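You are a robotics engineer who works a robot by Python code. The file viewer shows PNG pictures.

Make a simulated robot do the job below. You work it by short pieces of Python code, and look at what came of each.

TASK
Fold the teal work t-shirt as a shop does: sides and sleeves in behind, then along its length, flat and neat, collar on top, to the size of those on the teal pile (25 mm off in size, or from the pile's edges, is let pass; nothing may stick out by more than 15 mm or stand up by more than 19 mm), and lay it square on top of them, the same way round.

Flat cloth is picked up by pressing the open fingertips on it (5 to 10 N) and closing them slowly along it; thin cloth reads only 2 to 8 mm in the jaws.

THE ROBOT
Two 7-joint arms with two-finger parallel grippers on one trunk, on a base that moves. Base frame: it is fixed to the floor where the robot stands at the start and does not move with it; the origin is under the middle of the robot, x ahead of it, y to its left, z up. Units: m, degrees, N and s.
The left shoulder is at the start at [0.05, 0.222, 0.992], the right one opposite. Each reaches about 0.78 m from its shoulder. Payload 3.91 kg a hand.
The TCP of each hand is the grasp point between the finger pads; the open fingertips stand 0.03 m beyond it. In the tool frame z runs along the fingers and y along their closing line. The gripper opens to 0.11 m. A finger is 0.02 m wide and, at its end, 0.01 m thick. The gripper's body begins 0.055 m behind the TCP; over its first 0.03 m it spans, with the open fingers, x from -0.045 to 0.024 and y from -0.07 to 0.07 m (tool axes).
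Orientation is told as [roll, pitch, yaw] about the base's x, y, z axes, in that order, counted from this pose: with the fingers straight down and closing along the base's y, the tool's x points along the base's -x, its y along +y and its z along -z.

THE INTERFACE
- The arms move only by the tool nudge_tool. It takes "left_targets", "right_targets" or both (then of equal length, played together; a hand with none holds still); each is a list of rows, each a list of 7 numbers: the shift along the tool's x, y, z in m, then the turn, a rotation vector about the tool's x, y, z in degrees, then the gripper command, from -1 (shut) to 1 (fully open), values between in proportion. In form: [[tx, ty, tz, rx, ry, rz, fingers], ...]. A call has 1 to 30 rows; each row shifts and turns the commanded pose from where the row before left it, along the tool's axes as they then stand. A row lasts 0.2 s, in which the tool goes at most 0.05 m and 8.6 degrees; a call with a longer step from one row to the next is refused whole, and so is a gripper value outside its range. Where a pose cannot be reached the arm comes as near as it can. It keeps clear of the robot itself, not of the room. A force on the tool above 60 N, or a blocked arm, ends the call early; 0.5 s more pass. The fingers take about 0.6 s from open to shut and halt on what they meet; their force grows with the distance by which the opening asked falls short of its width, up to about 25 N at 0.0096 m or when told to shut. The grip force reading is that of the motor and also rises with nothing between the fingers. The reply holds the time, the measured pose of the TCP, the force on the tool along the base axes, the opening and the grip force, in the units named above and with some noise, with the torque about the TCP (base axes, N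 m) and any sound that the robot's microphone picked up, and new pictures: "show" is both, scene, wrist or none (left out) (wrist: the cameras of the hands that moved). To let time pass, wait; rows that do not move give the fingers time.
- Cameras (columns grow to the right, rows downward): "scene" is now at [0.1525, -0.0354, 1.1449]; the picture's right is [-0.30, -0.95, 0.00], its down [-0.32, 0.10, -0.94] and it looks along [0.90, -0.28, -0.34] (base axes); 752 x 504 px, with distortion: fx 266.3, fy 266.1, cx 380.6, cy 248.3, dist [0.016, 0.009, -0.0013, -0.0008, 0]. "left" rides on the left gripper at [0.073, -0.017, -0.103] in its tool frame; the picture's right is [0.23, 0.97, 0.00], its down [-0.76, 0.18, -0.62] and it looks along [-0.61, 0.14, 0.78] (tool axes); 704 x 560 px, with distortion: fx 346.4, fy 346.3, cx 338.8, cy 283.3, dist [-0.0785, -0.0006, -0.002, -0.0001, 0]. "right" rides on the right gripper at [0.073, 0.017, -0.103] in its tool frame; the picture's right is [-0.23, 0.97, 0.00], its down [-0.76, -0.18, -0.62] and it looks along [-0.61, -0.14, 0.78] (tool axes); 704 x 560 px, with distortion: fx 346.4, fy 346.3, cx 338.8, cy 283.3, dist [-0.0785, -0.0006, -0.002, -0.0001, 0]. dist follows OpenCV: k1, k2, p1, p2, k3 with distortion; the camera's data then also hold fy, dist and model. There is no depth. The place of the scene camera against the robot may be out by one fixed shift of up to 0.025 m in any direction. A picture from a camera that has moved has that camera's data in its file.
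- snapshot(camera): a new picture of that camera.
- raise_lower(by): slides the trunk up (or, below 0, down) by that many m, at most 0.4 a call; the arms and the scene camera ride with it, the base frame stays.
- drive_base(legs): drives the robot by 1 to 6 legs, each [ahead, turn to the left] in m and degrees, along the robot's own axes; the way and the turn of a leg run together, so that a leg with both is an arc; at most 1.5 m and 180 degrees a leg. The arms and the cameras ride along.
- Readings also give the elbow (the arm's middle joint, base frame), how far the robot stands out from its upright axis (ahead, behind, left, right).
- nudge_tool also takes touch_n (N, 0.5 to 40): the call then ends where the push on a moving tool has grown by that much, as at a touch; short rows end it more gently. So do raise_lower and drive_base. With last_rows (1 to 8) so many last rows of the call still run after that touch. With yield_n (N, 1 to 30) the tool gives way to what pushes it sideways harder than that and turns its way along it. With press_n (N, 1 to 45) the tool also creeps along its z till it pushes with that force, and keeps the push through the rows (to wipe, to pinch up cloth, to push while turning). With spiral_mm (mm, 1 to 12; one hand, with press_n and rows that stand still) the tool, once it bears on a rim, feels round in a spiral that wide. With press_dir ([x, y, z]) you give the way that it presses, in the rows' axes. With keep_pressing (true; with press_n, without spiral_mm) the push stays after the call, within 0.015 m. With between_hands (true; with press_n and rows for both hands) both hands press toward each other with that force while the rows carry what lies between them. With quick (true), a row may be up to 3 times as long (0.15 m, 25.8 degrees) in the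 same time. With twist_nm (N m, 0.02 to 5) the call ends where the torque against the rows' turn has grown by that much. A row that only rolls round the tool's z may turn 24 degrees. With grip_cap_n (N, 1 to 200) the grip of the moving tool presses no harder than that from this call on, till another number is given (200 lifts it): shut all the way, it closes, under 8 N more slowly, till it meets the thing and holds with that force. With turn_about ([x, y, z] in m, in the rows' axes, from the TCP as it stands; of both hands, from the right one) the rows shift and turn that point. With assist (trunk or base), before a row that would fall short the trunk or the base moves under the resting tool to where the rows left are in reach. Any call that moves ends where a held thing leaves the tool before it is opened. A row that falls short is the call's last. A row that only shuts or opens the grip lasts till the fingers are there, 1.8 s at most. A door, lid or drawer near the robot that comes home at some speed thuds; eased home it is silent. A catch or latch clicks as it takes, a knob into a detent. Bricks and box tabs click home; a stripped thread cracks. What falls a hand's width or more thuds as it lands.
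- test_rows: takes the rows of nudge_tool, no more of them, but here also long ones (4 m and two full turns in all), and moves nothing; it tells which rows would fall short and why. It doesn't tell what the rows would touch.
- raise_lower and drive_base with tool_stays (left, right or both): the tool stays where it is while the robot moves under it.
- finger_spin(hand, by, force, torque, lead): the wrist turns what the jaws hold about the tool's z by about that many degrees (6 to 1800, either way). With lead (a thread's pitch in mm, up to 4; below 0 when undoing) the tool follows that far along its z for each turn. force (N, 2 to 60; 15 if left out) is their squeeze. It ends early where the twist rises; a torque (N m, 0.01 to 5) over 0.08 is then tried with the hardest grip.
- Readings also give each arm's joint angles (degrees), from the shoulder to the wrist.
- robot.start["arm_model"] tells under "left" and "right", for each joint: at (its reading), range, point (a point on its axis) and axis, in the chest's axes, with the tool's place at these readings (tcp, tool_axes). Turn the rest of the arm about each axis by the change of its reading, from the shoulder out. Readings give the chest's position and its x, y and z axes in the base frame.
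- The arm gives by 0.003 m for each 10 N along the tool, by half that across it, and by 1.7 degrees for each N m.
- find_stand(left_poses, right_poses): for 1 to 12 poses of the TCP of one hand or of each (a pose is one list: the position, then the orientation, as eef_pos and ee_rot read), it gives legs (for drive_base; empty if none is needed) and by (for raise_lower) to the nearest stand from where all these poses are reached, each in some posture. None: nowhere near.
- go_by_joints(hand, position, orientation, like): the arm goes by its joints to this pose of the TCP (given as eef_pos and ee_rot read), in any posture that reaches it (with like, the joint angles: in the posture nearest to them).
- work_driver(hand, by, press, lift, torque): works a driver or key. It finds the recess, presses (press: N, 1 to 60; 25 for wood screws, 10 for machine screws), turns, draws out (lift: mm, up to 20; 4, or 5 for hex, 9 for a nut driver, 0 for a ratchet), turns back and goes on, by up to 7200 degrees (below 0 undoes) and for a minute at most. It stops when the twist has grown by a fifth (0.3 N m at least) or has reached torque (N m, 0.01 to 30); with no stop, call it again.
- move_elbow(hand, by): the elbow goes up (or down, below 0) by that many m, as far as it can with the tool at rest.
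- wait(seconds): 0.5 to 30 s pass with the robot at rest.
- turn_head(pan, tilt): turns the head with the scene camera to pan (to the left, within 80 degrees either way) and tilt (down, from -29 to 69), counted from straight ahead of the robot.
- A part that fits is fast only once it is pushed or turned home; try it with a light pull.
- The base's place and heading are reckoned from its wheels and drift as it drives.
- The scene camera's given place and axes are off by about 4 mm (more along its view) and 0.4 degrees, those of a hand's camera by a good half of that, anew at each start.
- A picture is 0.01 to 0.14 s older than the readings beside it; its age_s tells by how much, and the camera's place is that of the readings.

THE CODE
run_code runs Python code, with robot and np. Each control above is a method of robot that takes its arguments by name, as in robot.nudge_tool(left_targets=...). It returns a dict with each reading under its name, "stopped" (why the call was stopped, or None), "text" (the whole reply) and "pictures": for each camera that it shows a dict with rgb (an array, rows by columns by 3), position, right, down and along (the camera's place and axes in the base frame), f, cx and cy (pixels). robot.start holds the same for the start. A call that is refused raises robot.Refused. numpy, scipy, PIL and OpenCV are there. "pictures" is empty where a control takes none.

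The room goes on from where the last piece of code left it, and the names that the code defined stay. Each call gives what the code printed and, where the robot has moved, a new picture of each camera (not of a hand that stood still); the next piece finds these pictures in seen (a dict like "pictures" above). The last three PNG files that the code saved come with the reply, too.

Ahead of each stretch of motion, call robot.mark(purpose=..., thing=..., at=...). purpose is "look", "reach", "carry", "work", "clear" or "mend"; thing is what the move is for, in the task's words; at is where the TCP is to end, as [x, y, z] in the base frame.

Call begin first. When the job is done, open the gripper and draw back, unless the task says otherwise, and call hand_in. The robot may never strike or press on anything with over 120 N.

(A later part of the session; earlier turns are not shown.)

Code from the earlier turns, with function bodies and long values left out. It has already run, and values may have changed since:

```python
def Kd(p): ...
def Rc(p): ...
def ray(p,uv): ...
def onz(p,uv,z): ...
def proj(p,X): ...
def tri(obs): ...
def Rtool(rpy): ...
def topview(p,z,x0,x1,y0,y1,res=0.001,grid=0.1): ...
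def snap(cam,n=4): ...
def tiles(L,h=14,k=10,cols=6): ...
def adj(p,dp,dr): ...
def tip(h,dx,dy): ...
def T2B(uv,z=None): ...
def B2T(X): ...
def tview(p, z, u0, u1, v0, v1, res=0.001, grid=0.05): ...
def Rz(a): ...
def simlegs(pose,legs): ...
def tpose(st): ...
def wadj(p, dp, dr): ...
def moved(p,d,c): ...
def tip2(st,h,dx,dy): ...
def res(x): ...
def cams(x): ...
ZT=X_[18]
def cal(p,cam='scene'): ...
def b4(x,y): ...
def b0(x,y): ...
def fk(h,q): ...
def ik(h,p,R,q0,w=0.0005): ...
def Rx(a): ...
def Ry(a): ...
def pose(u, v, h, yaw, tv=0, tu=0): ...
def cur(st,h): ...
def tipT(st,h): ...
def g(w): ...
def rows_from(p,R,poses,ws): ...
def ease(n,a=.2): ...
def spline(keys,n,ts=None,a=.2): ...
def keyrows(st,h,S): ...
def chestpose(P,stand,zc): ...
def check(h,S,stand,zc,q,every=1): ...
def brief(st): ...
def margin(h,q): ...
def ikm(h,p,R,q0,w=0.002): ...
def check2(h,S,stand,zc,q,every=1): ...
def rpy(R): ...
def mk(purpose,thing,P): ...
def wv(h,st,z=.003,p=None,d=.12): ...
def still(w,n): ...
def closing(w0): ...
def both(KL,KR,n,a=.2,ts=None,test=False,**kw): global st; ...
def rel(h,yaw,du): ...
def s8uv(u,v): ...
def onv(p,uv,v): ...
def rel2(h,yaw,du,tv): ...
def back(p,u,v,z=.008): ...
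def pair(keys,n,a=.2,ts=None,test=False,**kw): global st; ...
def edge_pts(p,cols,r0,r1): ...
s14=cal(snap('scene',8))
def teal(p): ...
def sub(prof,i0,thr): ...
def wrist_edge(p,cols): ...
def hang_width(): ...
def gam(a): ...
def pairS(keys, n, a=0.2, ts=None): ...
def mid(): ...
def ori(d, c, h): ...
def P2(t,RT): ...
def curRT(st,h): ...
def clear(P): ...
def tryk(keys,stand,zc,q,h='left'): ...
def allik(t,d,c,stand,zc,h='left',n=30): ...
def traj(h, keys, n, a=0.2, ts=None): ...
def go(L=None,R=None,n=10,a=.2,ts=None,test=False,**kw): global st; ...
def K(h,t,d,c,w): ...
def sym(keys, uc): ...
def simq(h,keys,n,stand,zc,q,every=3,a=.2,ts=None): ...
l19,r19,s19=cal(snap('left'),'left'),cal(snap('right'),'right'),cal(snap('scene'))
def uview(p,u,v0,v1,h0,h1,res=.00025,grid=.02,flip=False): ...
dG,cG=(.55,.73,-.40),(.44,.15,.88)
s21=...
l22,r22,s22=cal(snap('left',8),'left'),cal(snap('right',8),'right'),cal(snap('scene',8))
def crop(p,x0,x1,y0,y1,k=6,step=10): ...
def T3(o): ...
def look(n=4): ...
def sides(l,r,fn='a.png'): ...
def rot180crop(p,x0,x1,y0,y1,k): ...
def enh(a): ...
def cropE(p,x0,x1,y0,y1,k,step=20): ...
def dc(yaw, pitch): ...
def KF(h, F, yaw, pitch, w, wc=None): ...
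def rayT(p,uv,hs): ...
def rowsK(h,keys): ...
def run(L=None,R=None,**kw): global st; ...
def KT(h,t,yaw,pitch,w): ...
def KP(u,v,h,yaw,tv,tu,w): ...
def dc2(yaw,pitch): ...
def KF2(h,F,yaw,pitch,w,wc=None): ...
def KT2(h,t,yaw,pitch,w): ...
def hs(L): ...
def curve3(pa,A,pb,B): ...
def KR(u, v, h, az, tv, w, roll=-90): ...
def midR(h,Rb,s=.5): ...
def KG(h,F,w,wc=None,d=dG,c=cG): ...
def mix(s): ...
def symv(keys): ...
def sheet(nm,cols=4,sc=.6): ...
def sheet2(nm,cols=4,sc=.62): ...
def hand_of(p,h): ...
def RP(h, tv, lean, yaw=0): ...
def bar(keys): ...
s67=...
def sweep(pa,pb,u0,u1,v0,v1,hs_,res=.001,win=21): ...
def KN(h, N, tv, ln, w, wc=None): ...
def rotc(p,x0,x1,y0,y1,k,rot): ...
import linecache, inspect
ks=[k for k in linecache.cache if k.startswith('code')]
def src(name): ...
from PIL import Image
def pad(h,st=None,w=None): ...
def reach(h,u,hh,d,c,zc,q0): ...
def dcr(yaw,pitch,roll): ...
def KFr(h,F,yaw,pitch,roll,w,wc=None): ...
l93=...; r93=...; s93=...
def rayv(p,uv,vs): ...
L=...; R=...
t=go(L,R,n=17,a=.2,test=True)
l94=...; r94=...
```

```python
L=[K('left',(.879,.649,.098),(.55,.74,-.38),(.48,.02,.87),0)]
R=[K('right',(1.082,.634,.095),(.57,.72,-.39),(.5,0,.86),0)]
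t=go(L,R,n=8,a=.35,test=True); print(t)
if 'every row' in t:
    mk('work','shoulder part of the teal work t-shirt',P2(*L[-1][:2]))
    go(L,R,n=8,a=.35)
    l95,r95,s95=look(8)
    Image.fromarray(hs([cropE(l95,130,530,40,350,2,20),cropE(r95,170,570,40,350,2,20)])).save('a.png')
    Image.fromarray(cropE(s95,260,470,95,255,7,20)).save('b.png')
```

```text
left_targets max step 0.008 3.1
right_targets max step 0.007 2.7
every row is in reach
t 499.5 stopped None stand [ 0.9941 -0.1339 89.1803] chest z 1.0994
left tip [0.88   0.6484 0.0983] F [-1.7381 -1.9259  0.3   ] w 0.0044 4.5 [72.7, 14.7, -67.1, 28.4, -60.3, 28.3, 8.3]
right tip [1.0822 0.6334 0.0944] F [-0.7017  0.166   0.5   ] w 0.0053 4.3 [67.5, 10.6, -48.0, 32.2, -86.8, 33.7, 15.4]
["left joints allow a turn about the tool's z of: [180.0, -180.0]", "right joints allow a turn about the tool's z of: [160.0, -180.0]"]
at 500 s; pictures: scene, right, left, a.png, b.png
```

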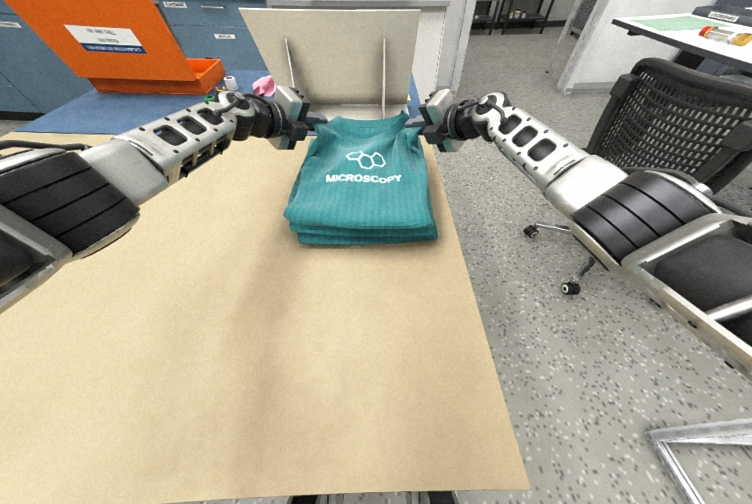

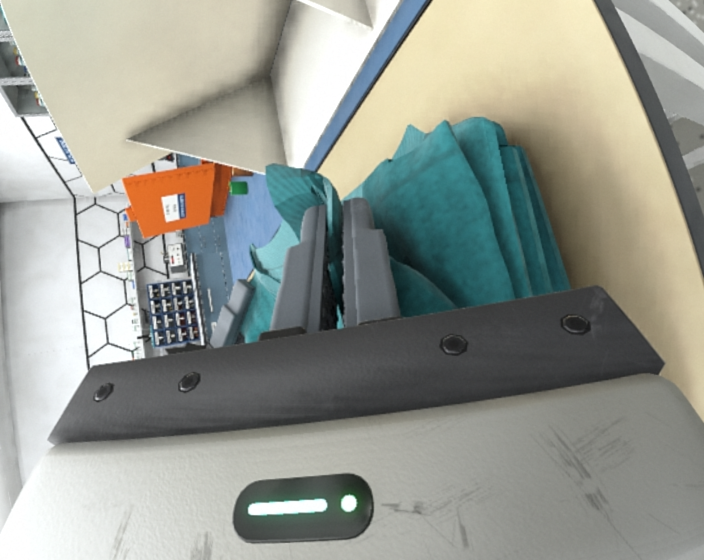

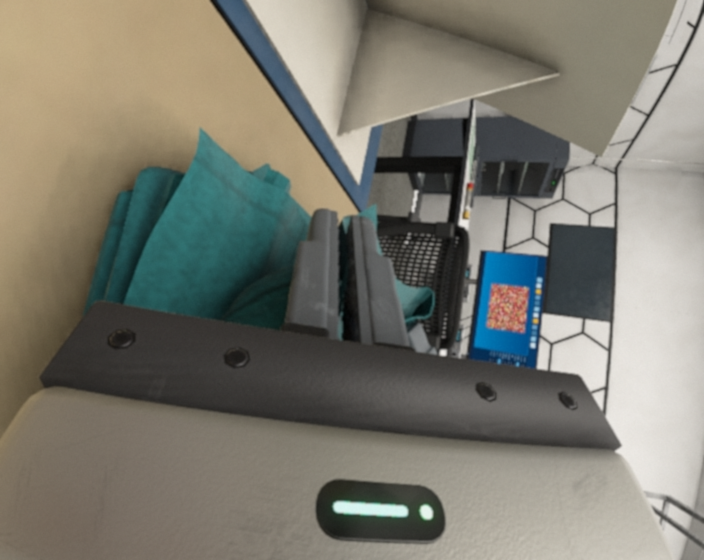

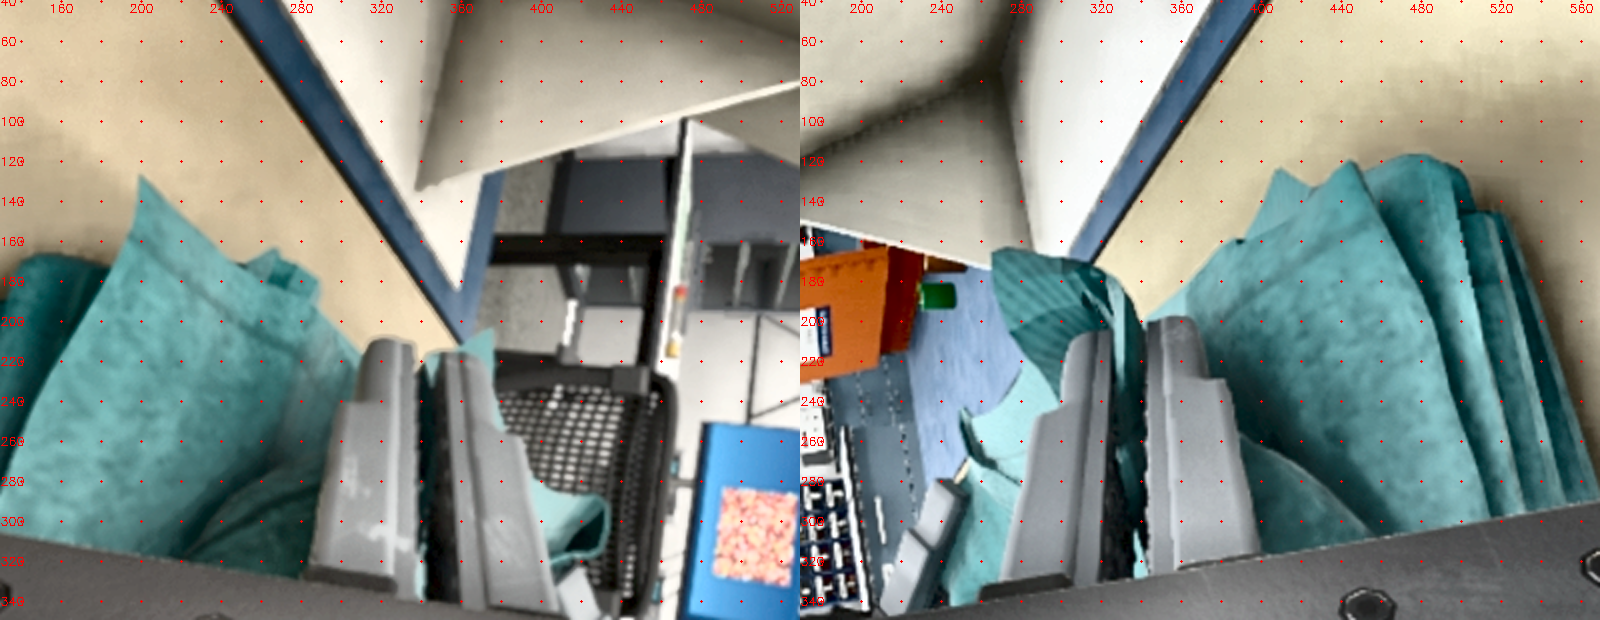

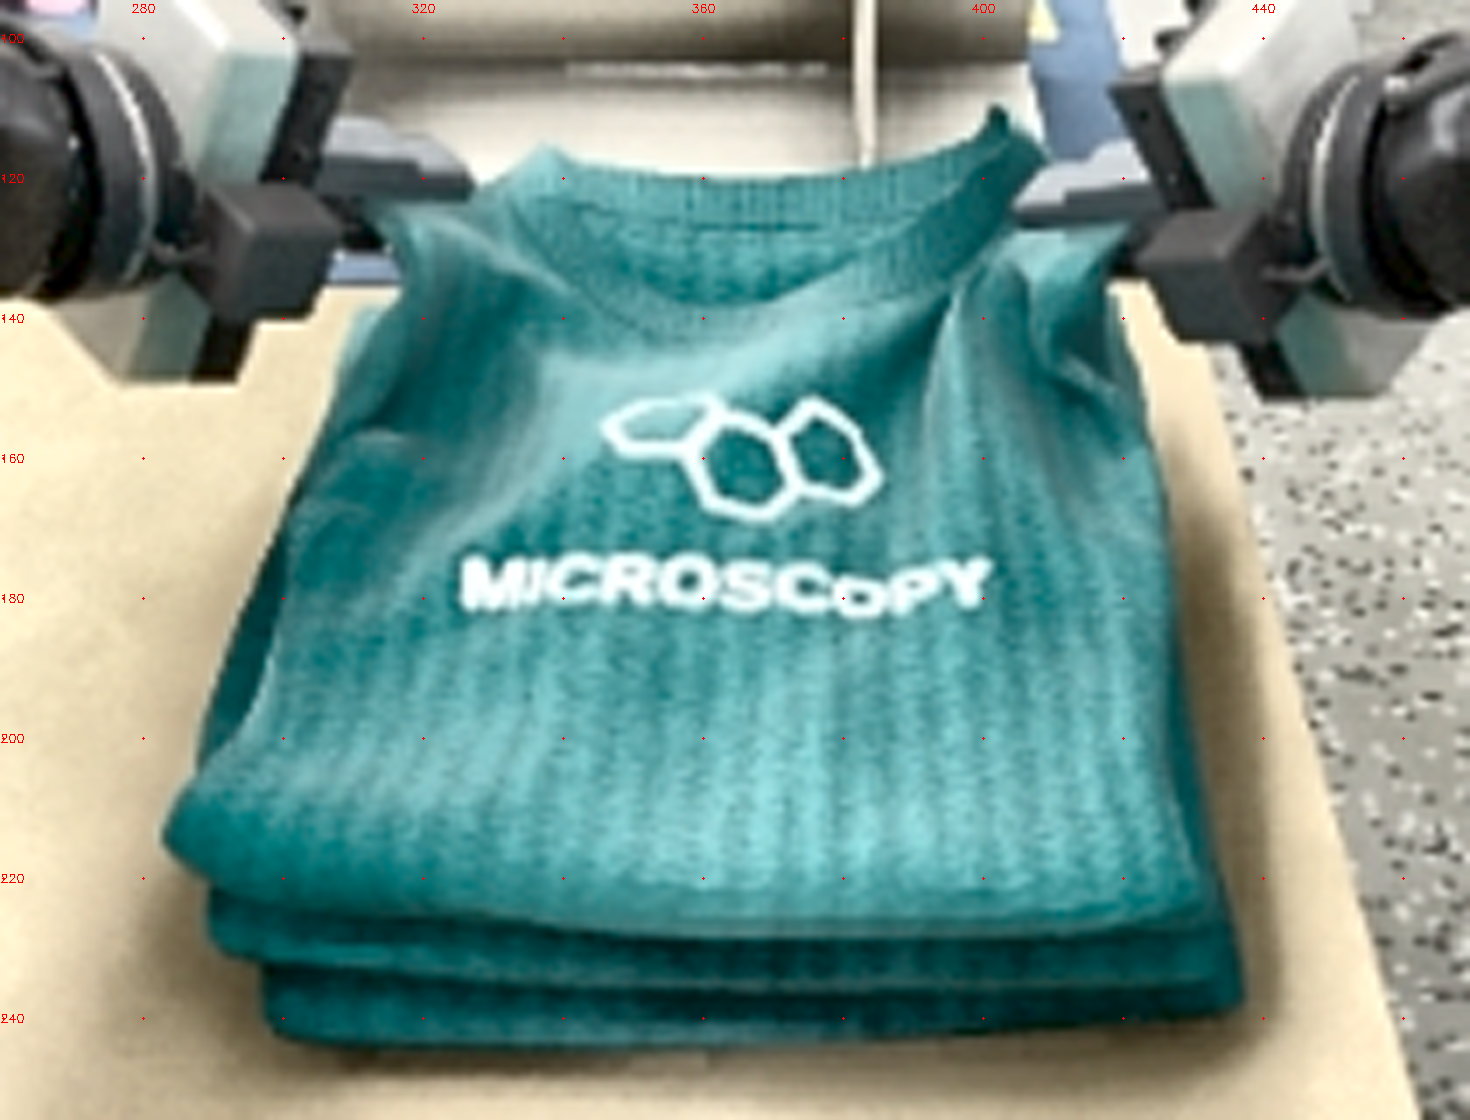

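```python
for n,p,uvs in (('r',r95,[(455,308),(420,275),(390,257),(445,120),(510,290)]),('l',l95,[(225,315),(250,287),(290,272),(200,128),(125,300)])):
    print(n,B2T(p['position'])-[0,0,ZT])
    for uv in uvs: print(uv,rayT(p,uv,[.045,.055,.07]).tolist())
print('R collar tip',T3([(r95,(267,166)),(s95,(402,110))]),'L collar tip',T3([(l95,(374,205)),(s95,(337,115.5))]),T3([(r95,(251,245)),(s95,(337,115.5))]))
Image.fromarray(np.hstack([rotc(l95,150,440,180,350,4,1),rotc(r95,230,520,160,330,4,-1)])).save('a.png')
Image.fromarray(np.hstack([rotc(l94,180,470,180,350,4,1),rotc(r94,200,490,160,330,4,-1)])).save('b.png')
Image.fromarray(np.hstack([enh(gam(tview(p,ZT+0.06,0.80,1.16,0.30,0.76,res=0.0005,grid=.02))) for p in (s95,)])).save('c.png')
```

```text
r [1.2114 0.5861 0.1574]
(455, 308) [[1.086, 0.5862, 0.045], [1.0971, 0.5862, 0.055], [1.1139, 0.5862, 0.07]]
(420, 275) [[1.0662, 0.6067, 0.045], [1.0791, 0.6048, 0.055], [1.0985, 0.6021, 0.07]]
(390, 257) [[1.0426, 0.6231, 0.045], [1.0576, 0.6199, 0.055], [1.0802, 0.6149, 0.07]]
(445, 120) [[1.1096, 0.6671, 0.045], [1.1186, 0.6599, 0.055], [1.1322, 0.6491, 0.07]]
(510, 290) [[1.1183, 0.5885, 0.045], [1.1266, 0.5883, 0.055], [1.139, 0.5879, 0.07]]
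l [0.7493 0.5972 0.1594]
(225, 315) [[0.8869, 0.6019, 0.045], [0.8749, 0.6015, 0.055], [0.8568, 0.6009, 0.07]]
(250, 287) [[0.9007, 0.6197, 0.045], [0.8875, 0.6178, 0.055], [0.8676, 0.6148, 0.07]]
(290, 272) [[0.937, 0.6387, 0.045], [0.9206, 0.6351, 0.055], [0.896, 0.6296, 0.07]]
(200, 128) [[0.84, 0.6732, 0.045], [0.832, 0.6666, 0.055], [0.8201, 0.6566, 0.07]]
(125, 300) [[0.8322, 0.5978, 0.045], [0.8249, 0.5978, 0.055], [0.8141, 0.5977, 0.07]]
R collar tip (array([1.0657, 0.6679, 0.1153]), [0.0, 0.0]) L collar tip (array([0.9101, 0.6742, 0.1011]), [0.0005, 0.0005]) (array([0.9095, 0.6779, 0.0983]), [0.0006, 0.0006])
at 500 s; pictures: a.png, b.png, c.png
```

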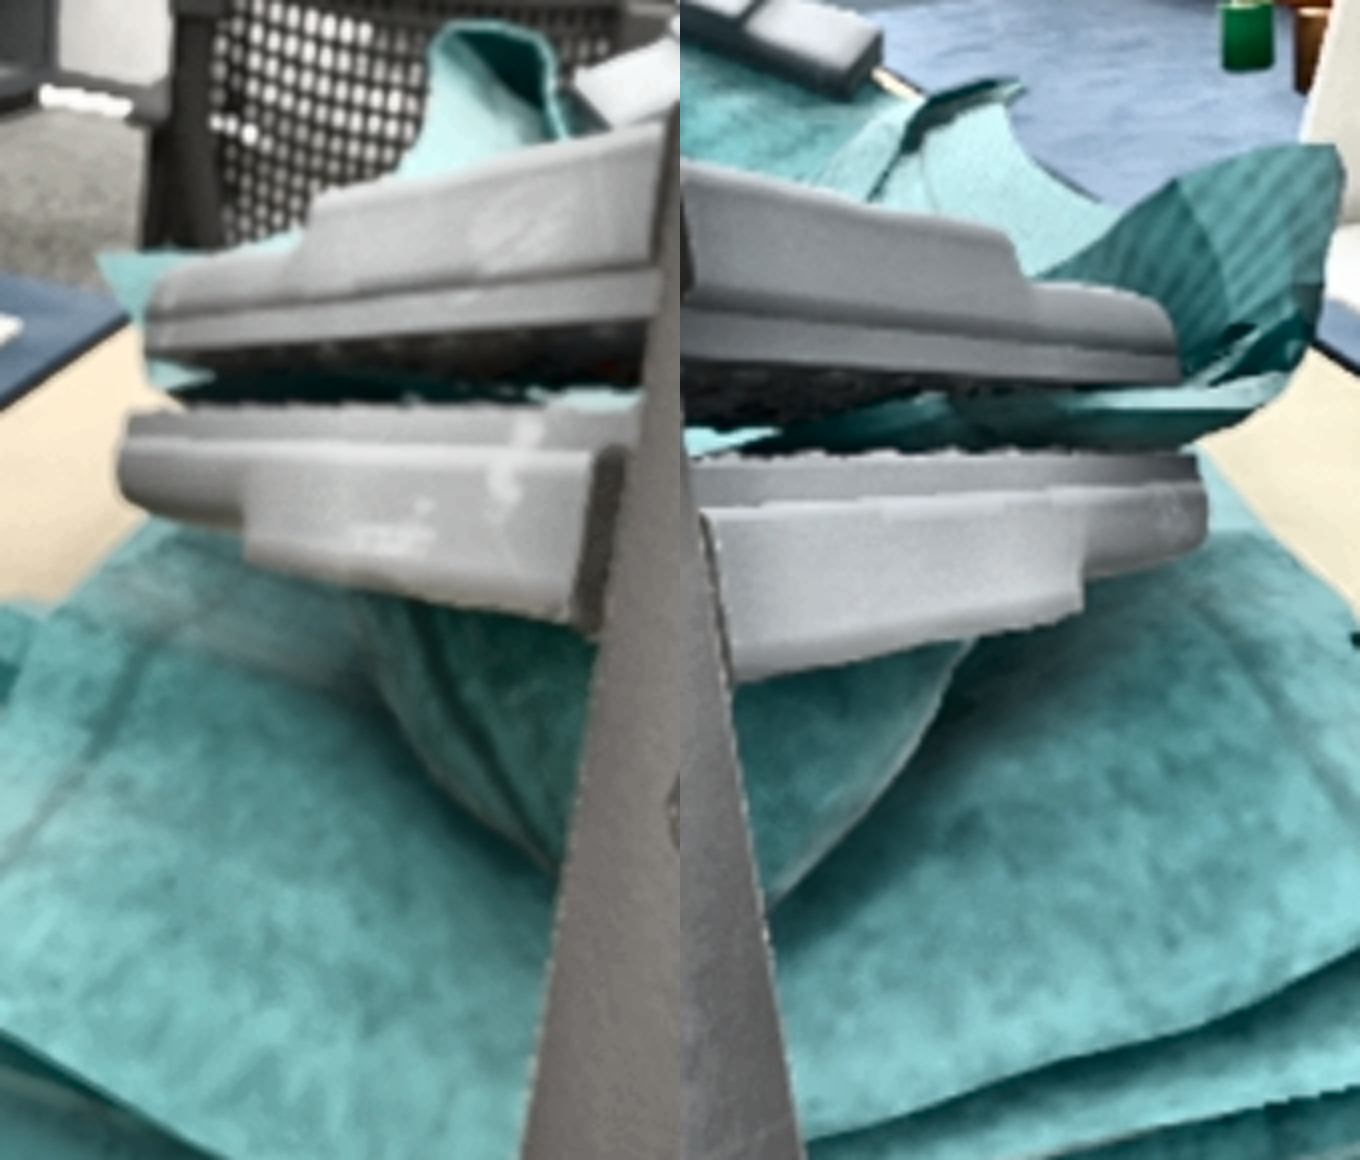

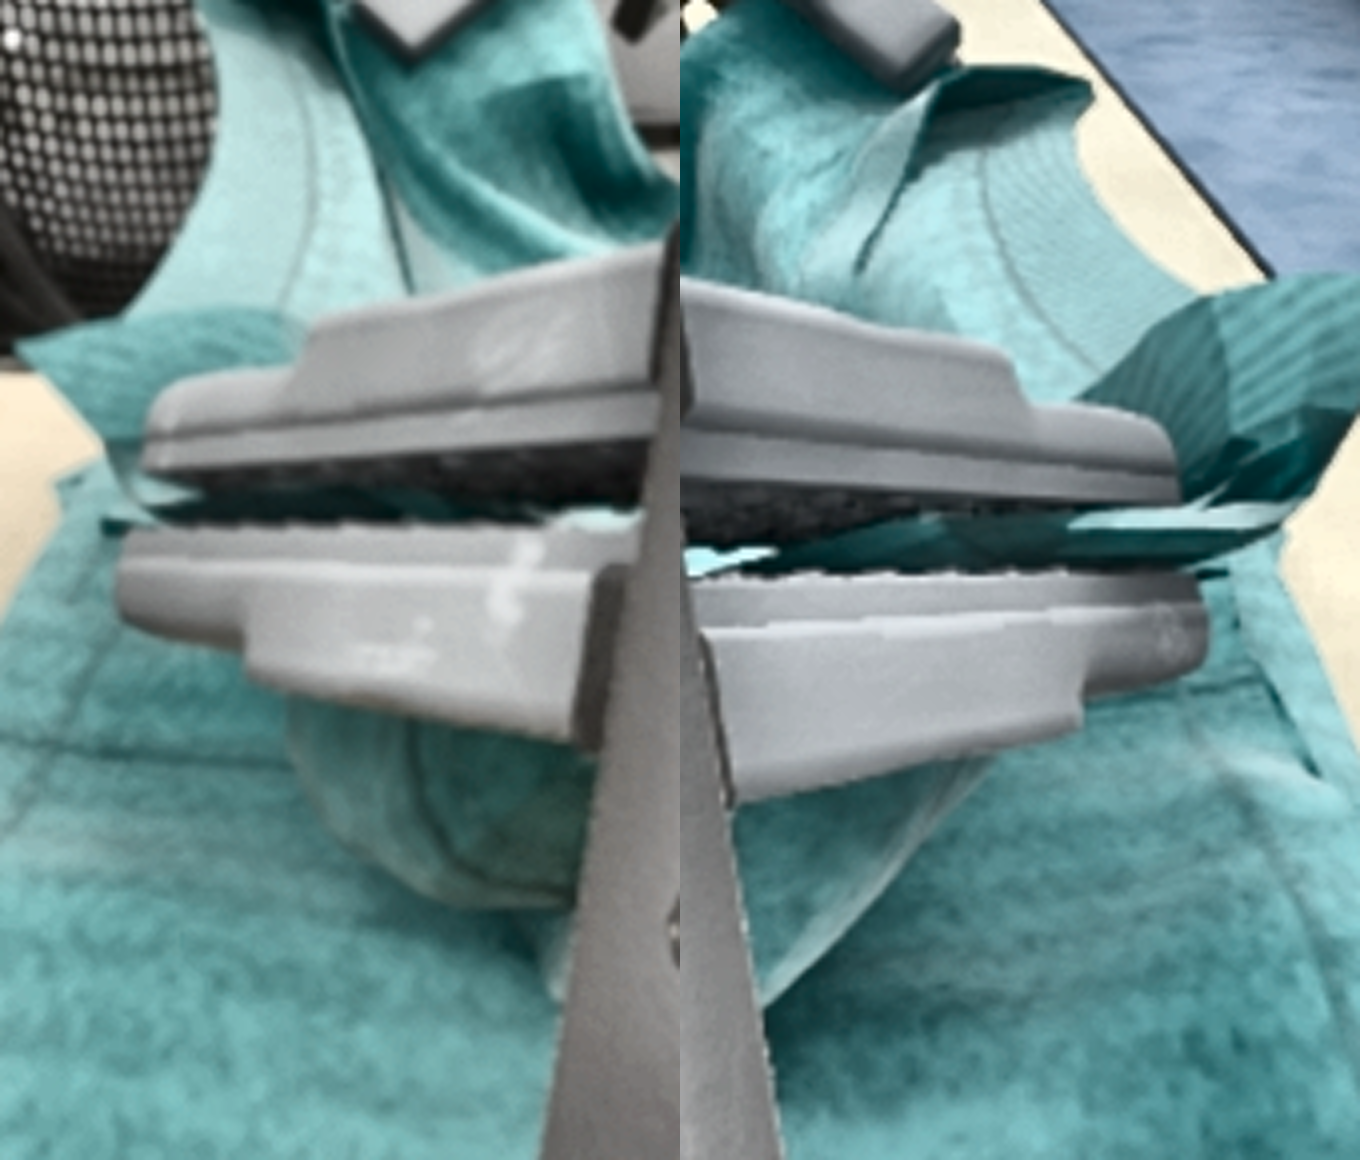

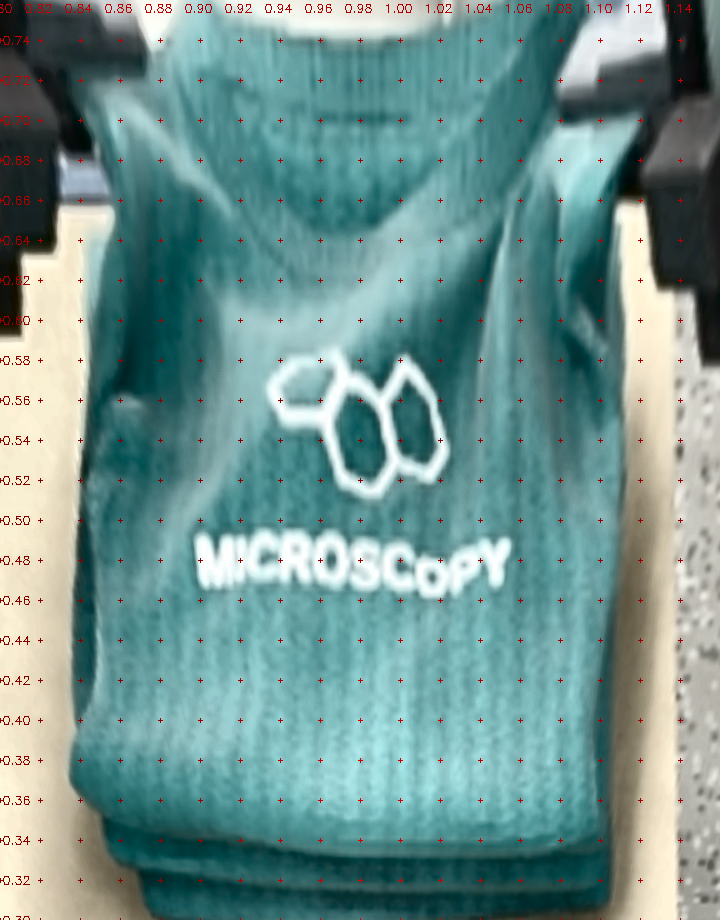

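```python
L=[K('left',(.877,.653,.073),(.53,.745,-.40),cG,0)]
R=[K('right',(1.084,.640,.071),dG,cG,0)]
t=go(L,R,n=7,a=.35,test=True); print(t)
if 'every row' in t:
    mk('work','shoulder part of the teal work t-shirt',P2(*L[-1][:2]))
    go(L,R,n=7,a=.35)
    l96,r96,s96=look(8)
    Image.fromarray(np.hstack([rotc(l96,180,470,100,350,3,1),rotc(r96,200,490,80,330,3,-1)])).save('a.png')
    Image.fromarray(cropE(s96,260,470,95,255,7,20)).save('b.png')
```

```text
left_targets max step 0.005 1.4
right_targets max step 0.005 1.7
every row is in reach
t 501.3 stopped None stand [ 0.9941 -0.1339 89.1803] chest z 1.0993
left tip [0.8764 0.6529 0.0721] F [-0.4417 -2.8311  0.1   ] w 0.0044 4.5 [73.5, 7.1, -62.4, 12.3, -56.1, 32.4, 2.3]
right tip [1.0839 0.6402 0.0712] F [-0.1178 -0.2571  2.1   ] w 0.0053 4.8 [68.0, 6.2, -44.5, 22.5, -82.9, 32.3, 13.1]
["left joints allow a turn about the tool's z of: [170.0, -170.0]", "right joints allow a turn about the tool's z of: [160.0, -180.0]"]
at 502 s; pictures: scene, right, left, a.png, b.png
```

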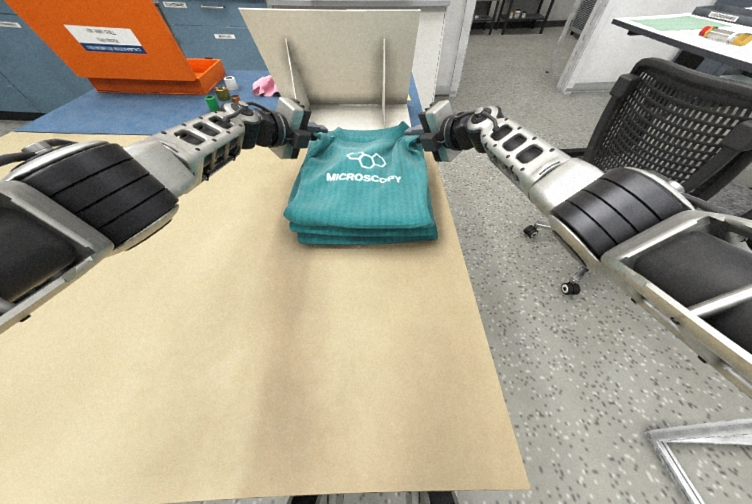

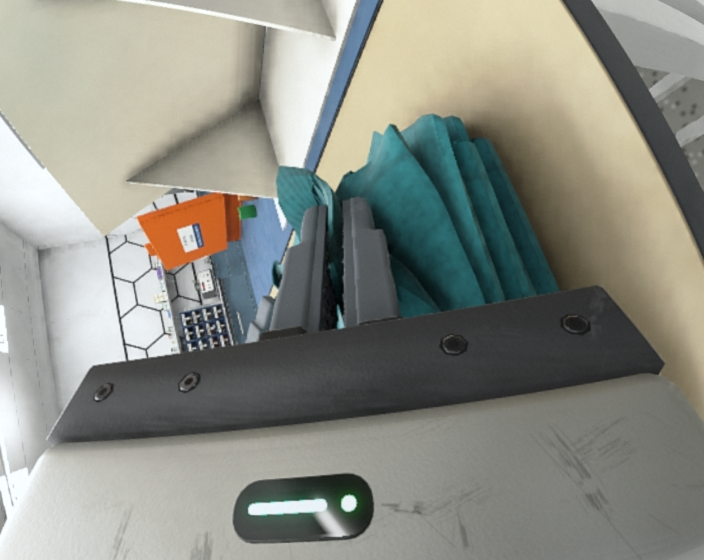

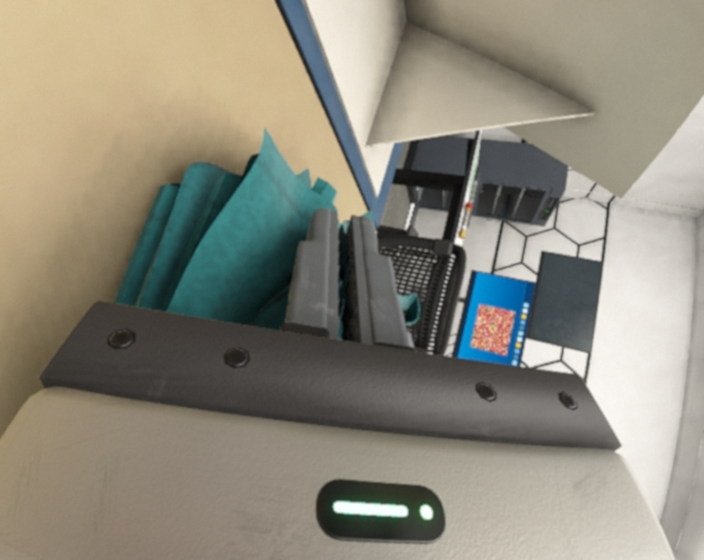

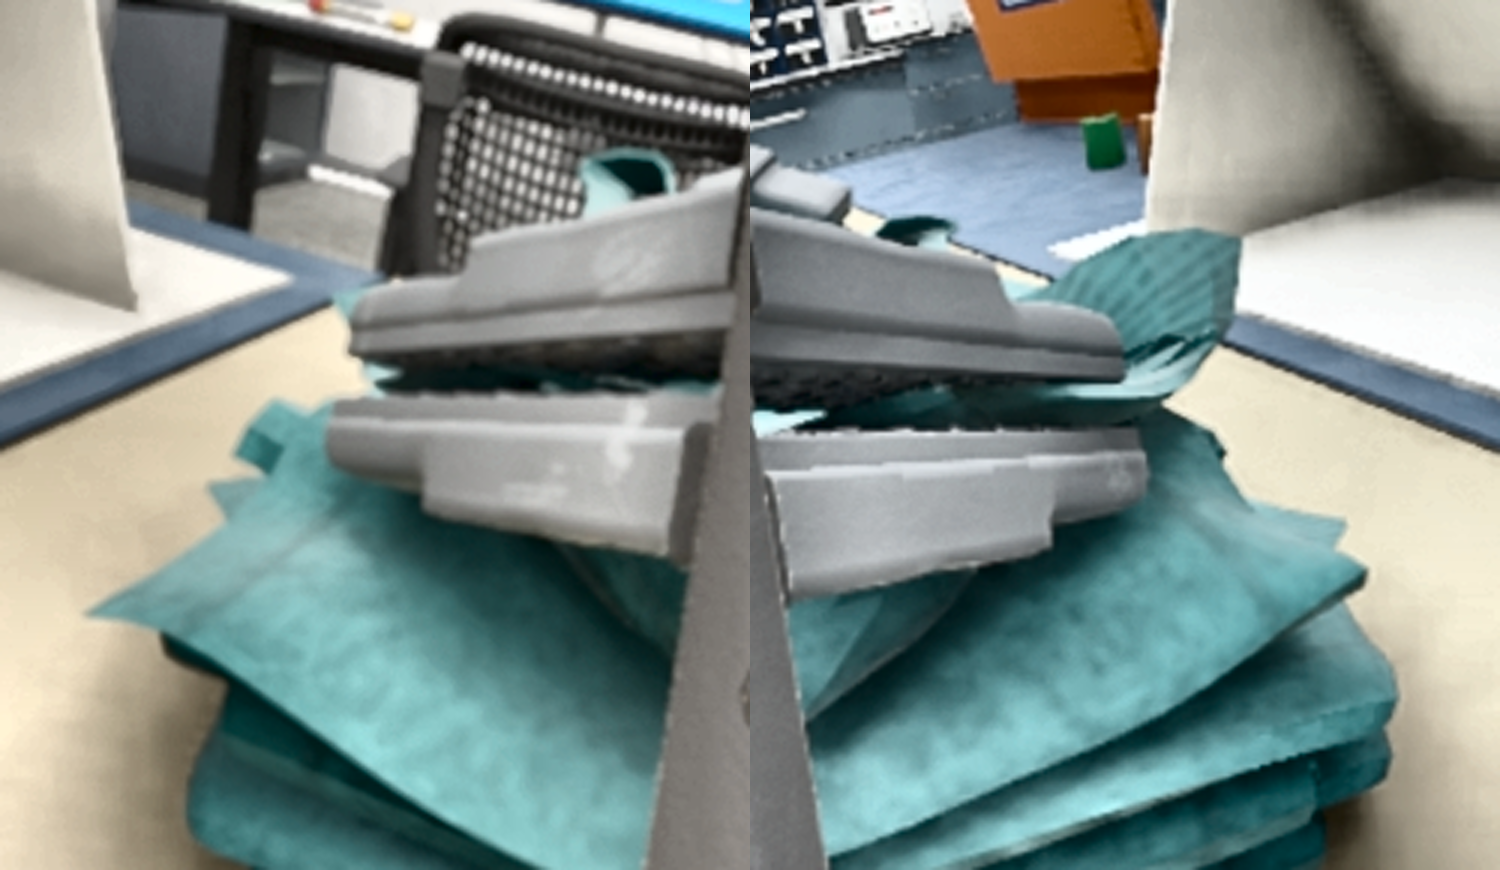

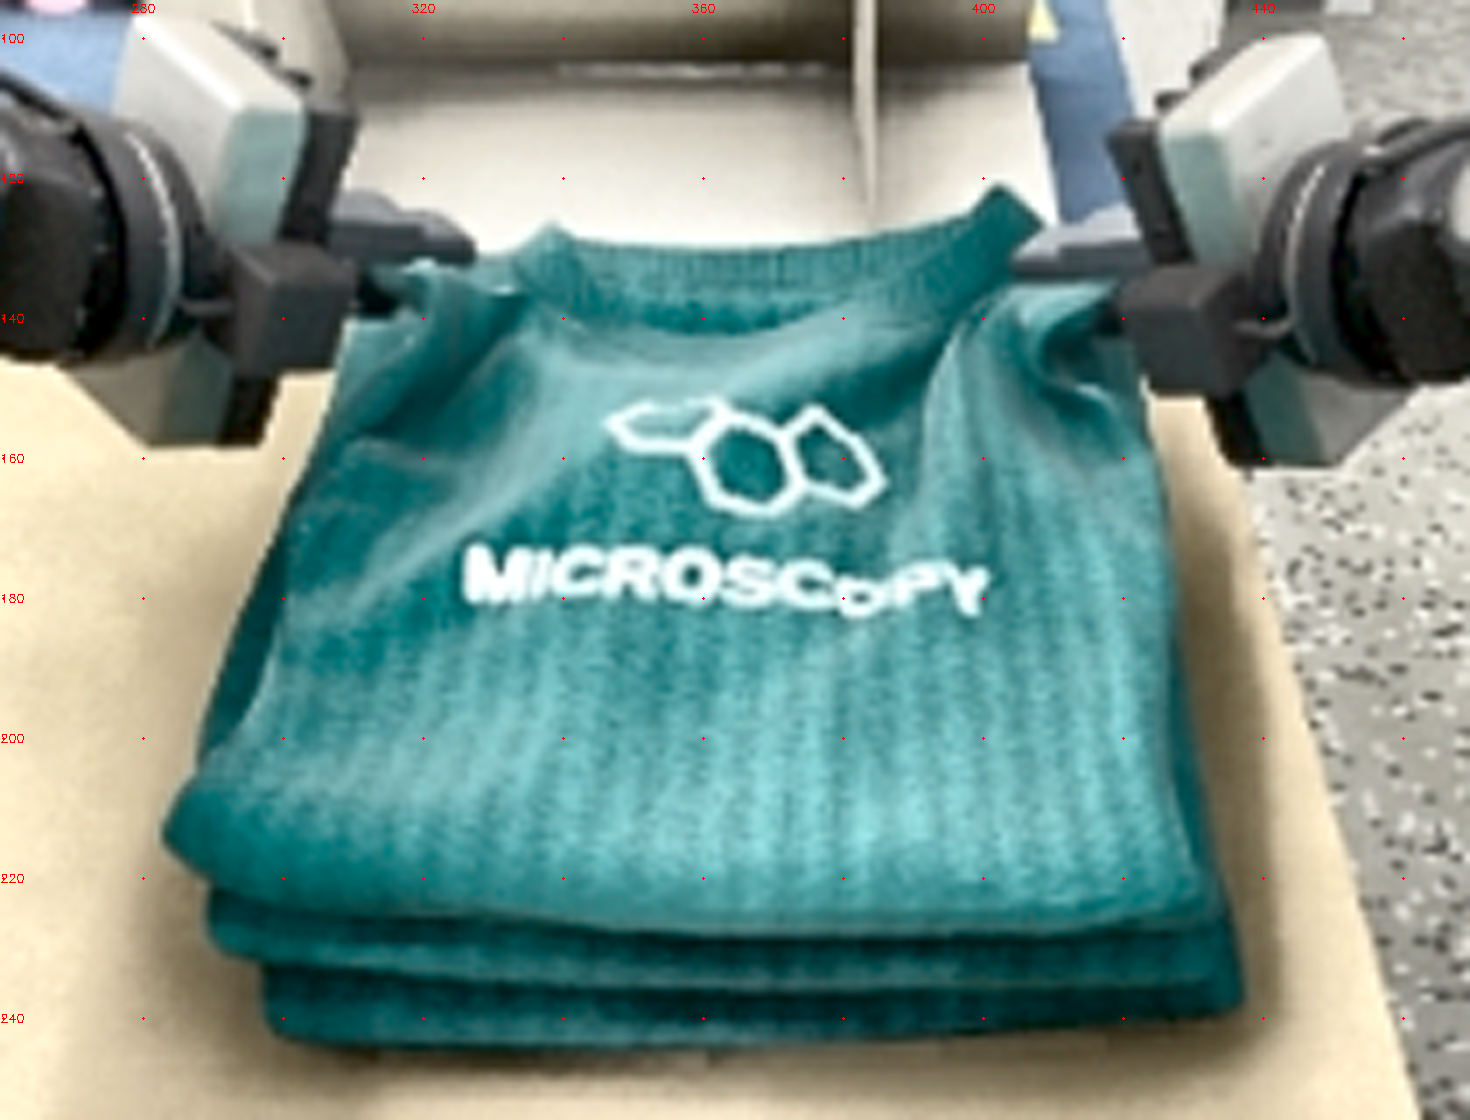

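```python
L=[K('left',(.870,.675,.088),(.36,.86,-.36),(.58,.12,.8),0)]
R=[K('right',(1.086,.655,.084),(.47,.80,-.37),(.5,.12,.85),0)]
t=go(L,R,n=8,a=.35,test=True); print(t)
for k in (L[0],R[0]):
    p,Rm=P2(*k[:2]); print([np.round(B2T(p+Rm@np.array(q))-[0,0,ZT],3).tolist() for q in ([x,y,z] for x in(-.045,.024) for y in(-.07,.07) for z in(-.055,)) if (p+Rm@np.array(q))[2]-ZT<.1])
if 'every row' in t:
    mk('work','shoulder part of the teal work t-shirt',P2(*L[-1][:2]))
    go(L,R,n=8,a=.35)
    l97,r97,s97=look(8)
    Image.fromarray(np.hstack([rotc(l97,180,470,100,350,3,1),rotc(r97,200,490,80,330,3,-1)])).save('a.png')
    Image.fromarray(cropE(s97,260,470,95,255,7,20)).save('b.png')
```

```text
left_targets max step 0.004 2.6
right_targets max step 0.003 1.3
every row is in reach
[[0.832, 0.572, 0.041], [0.782, 0.607, 0.073]]
[[1.128, 0.553, 0.04], [1.178, 0.594, 0.063]]
t 504.4 stopped None stand [ 0.9941 -0.1339 89.1803] chest z 1.0993
left tip [0.8709 0.6756 0.0876] F [-0.1631 -3.581  -1.4   ] w 0.0046 4.3 [74.1, 9.3, -76.4, 22.5, -67.6, 13.9, 19.9]
right tip [1.0863 0.6548 0.0837] F [-0.2812 -0.1045 -0.5   ] w 0.0053 4.3 [68.4, 6.0, -48.3, 24.6, -87.8, 24.6, 18.2]
["left joints allow a turn about the tool's z of: [200.0, -210.0]", "right joints allow a turn about the tool's z of: [150.0, -190.0]"]
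at 507 s; pictures: scene, right, left, a.png, b.png
```

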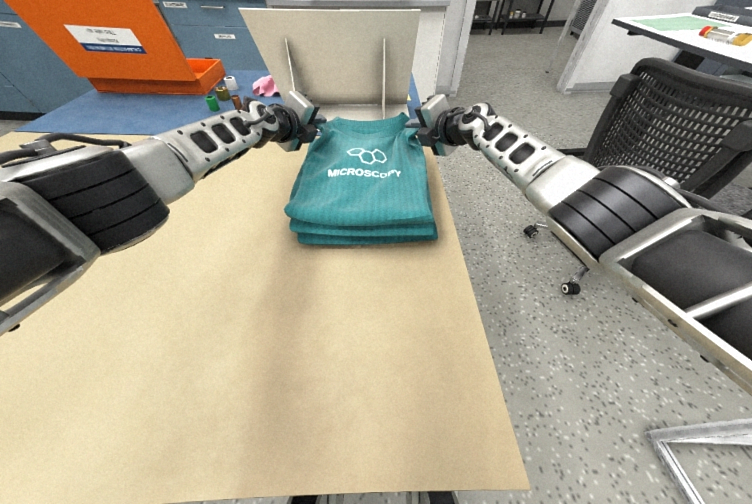

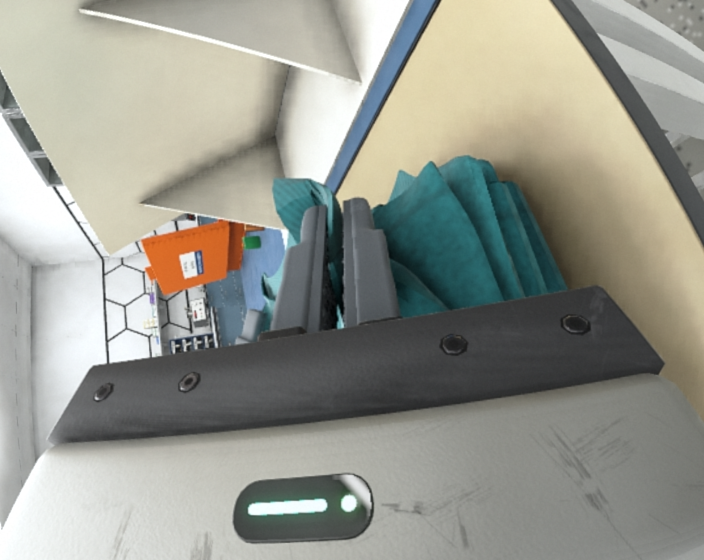

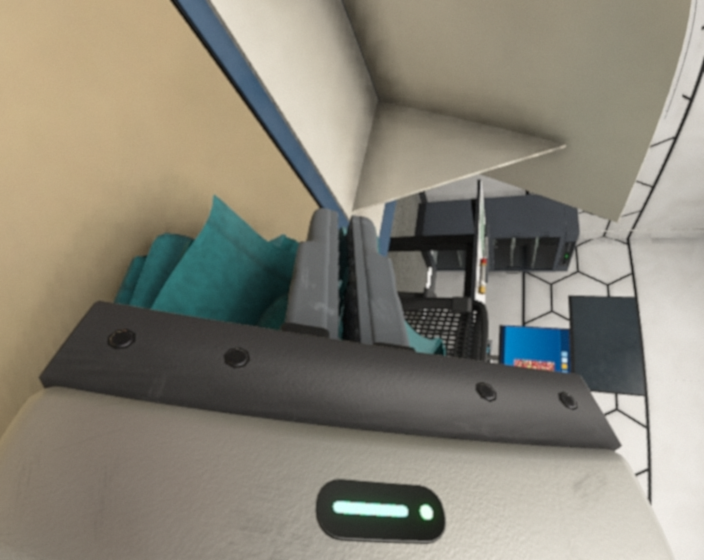

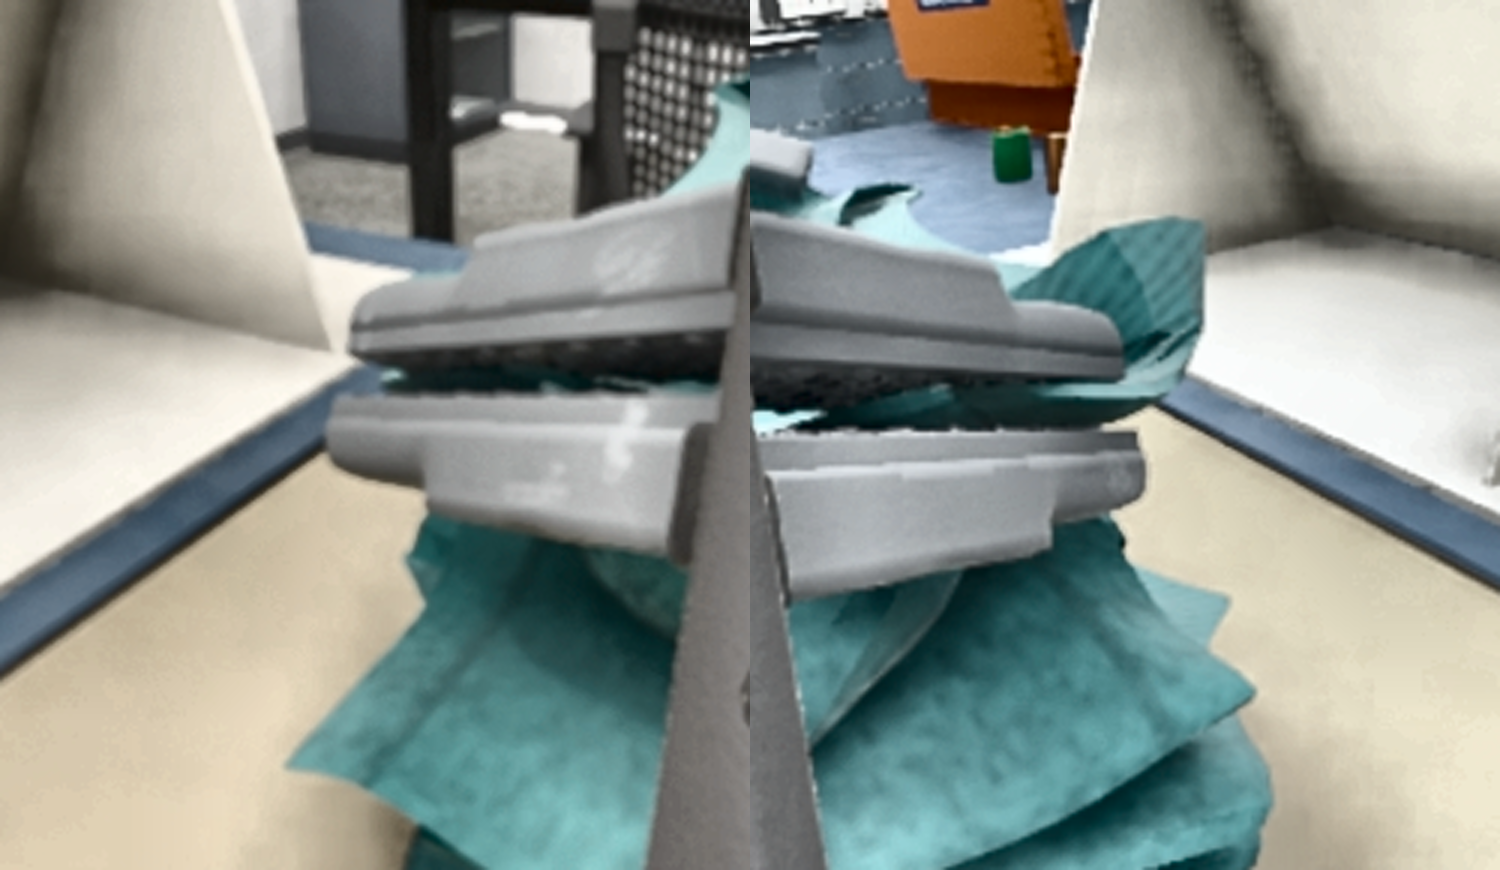

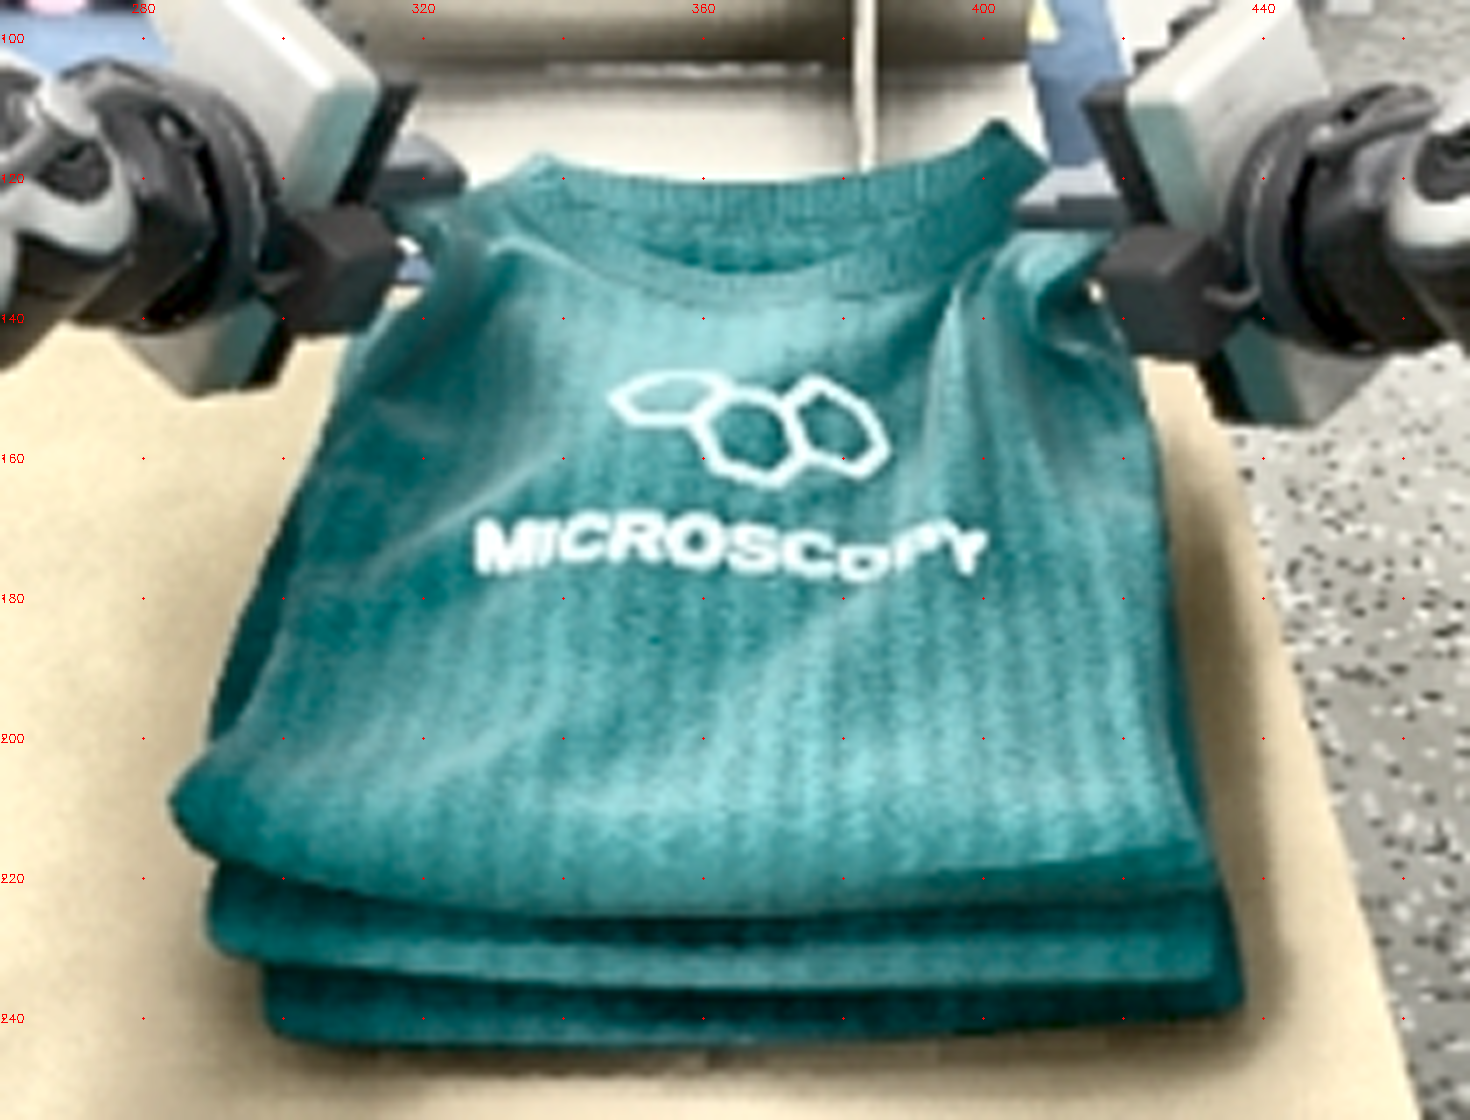

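```python
dL,cL=(.38,.85,-.37),(.52,.16,.84); dR,cR=(.48,.79,-.38),(.47,.14,.87)
L=[KG('left',(.868,.673,.073),0,.005,dL,cL),KG('left',(.867,.672,.067),0,.005,dL,cL),KG('left',(.867,.672,.066),.024,.008,dL,cL),KG('left',(.866,.672,.066),.024,.022,dL,cL),
   KG('left',(.846,.671,.066),.026,.026,dL,cL),KG('left',(.815,.664,.068),.026,.026,dL,cL),KG('left',(.79,.65,.08),.026,.026,dL,cL)]
R=[KG('right',(1.088,.654,.071),0,.005,dR,cR),KG('right',(1.089,.654,.065),0,.005,dR,cR),KG('right',(1.089,.654,.064),.024,.008,dR,cR),KG('right',(1.09,.654,.064),.024,.022,dR,cR),
   KG('right',(1.111,.655,.064),.026,.026,dR,cR),KG('right',(1.142,.652,.066),.026,.026,dR,cR),KG('right',(1.167,.64,.078),.026,.026,dR,cR)]
ts=[0,2,4,5.5,7.5,11.5,15.5,19]
t=go(L,R,n=19,a=.05,ts=ts,test=True); print(t)
if 'every row' in t:
    mk('clear','teal work t-shirt',P2(*L[-1][:2]))
    go(L,R,n=19,a=.05,ts=ts)
    l98,r98,s98=look(8)
    Image.fromarray(np.hstack([rotc(l98,180,470,100,350,3,1),rotc(r98,200,490,80,330,3,-1)])).save('a.png')
    Image.fromarray(cropE(s98,260,470,95,255,7,20)).save('b.png')
```

```text
left_targets max step 0.01 2.4
right_targets max step 0.01 1.2
every row is in reach
t 518.9 stopped None stand [ 0.9941 -0.1339 89.1803] chest z 1.0993
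left tip [0.797  0.6515 0.0913] F [ 0.0296 -1.8025 -0.8   ] w 0.0266 0.0 [73.3, 26.3, -79.9, 41.1, -68.2, 14.8, 29.6]
right tip [1.161  0.6413 0.0894] F [0.1527 0.1634 1.1   ] w 0.0242 0.1 [65.4, 17.8, -48.1, 35.7, -86.5, 30.4, 21.9]
["left joints allow a turn about the tool's z of: [200.0, -220.0]", "right joints allow a turn about the tool's z of: [150.0, -190.0]"]
at 519 s; pictures: scene, right, left, a.png, b.png
```

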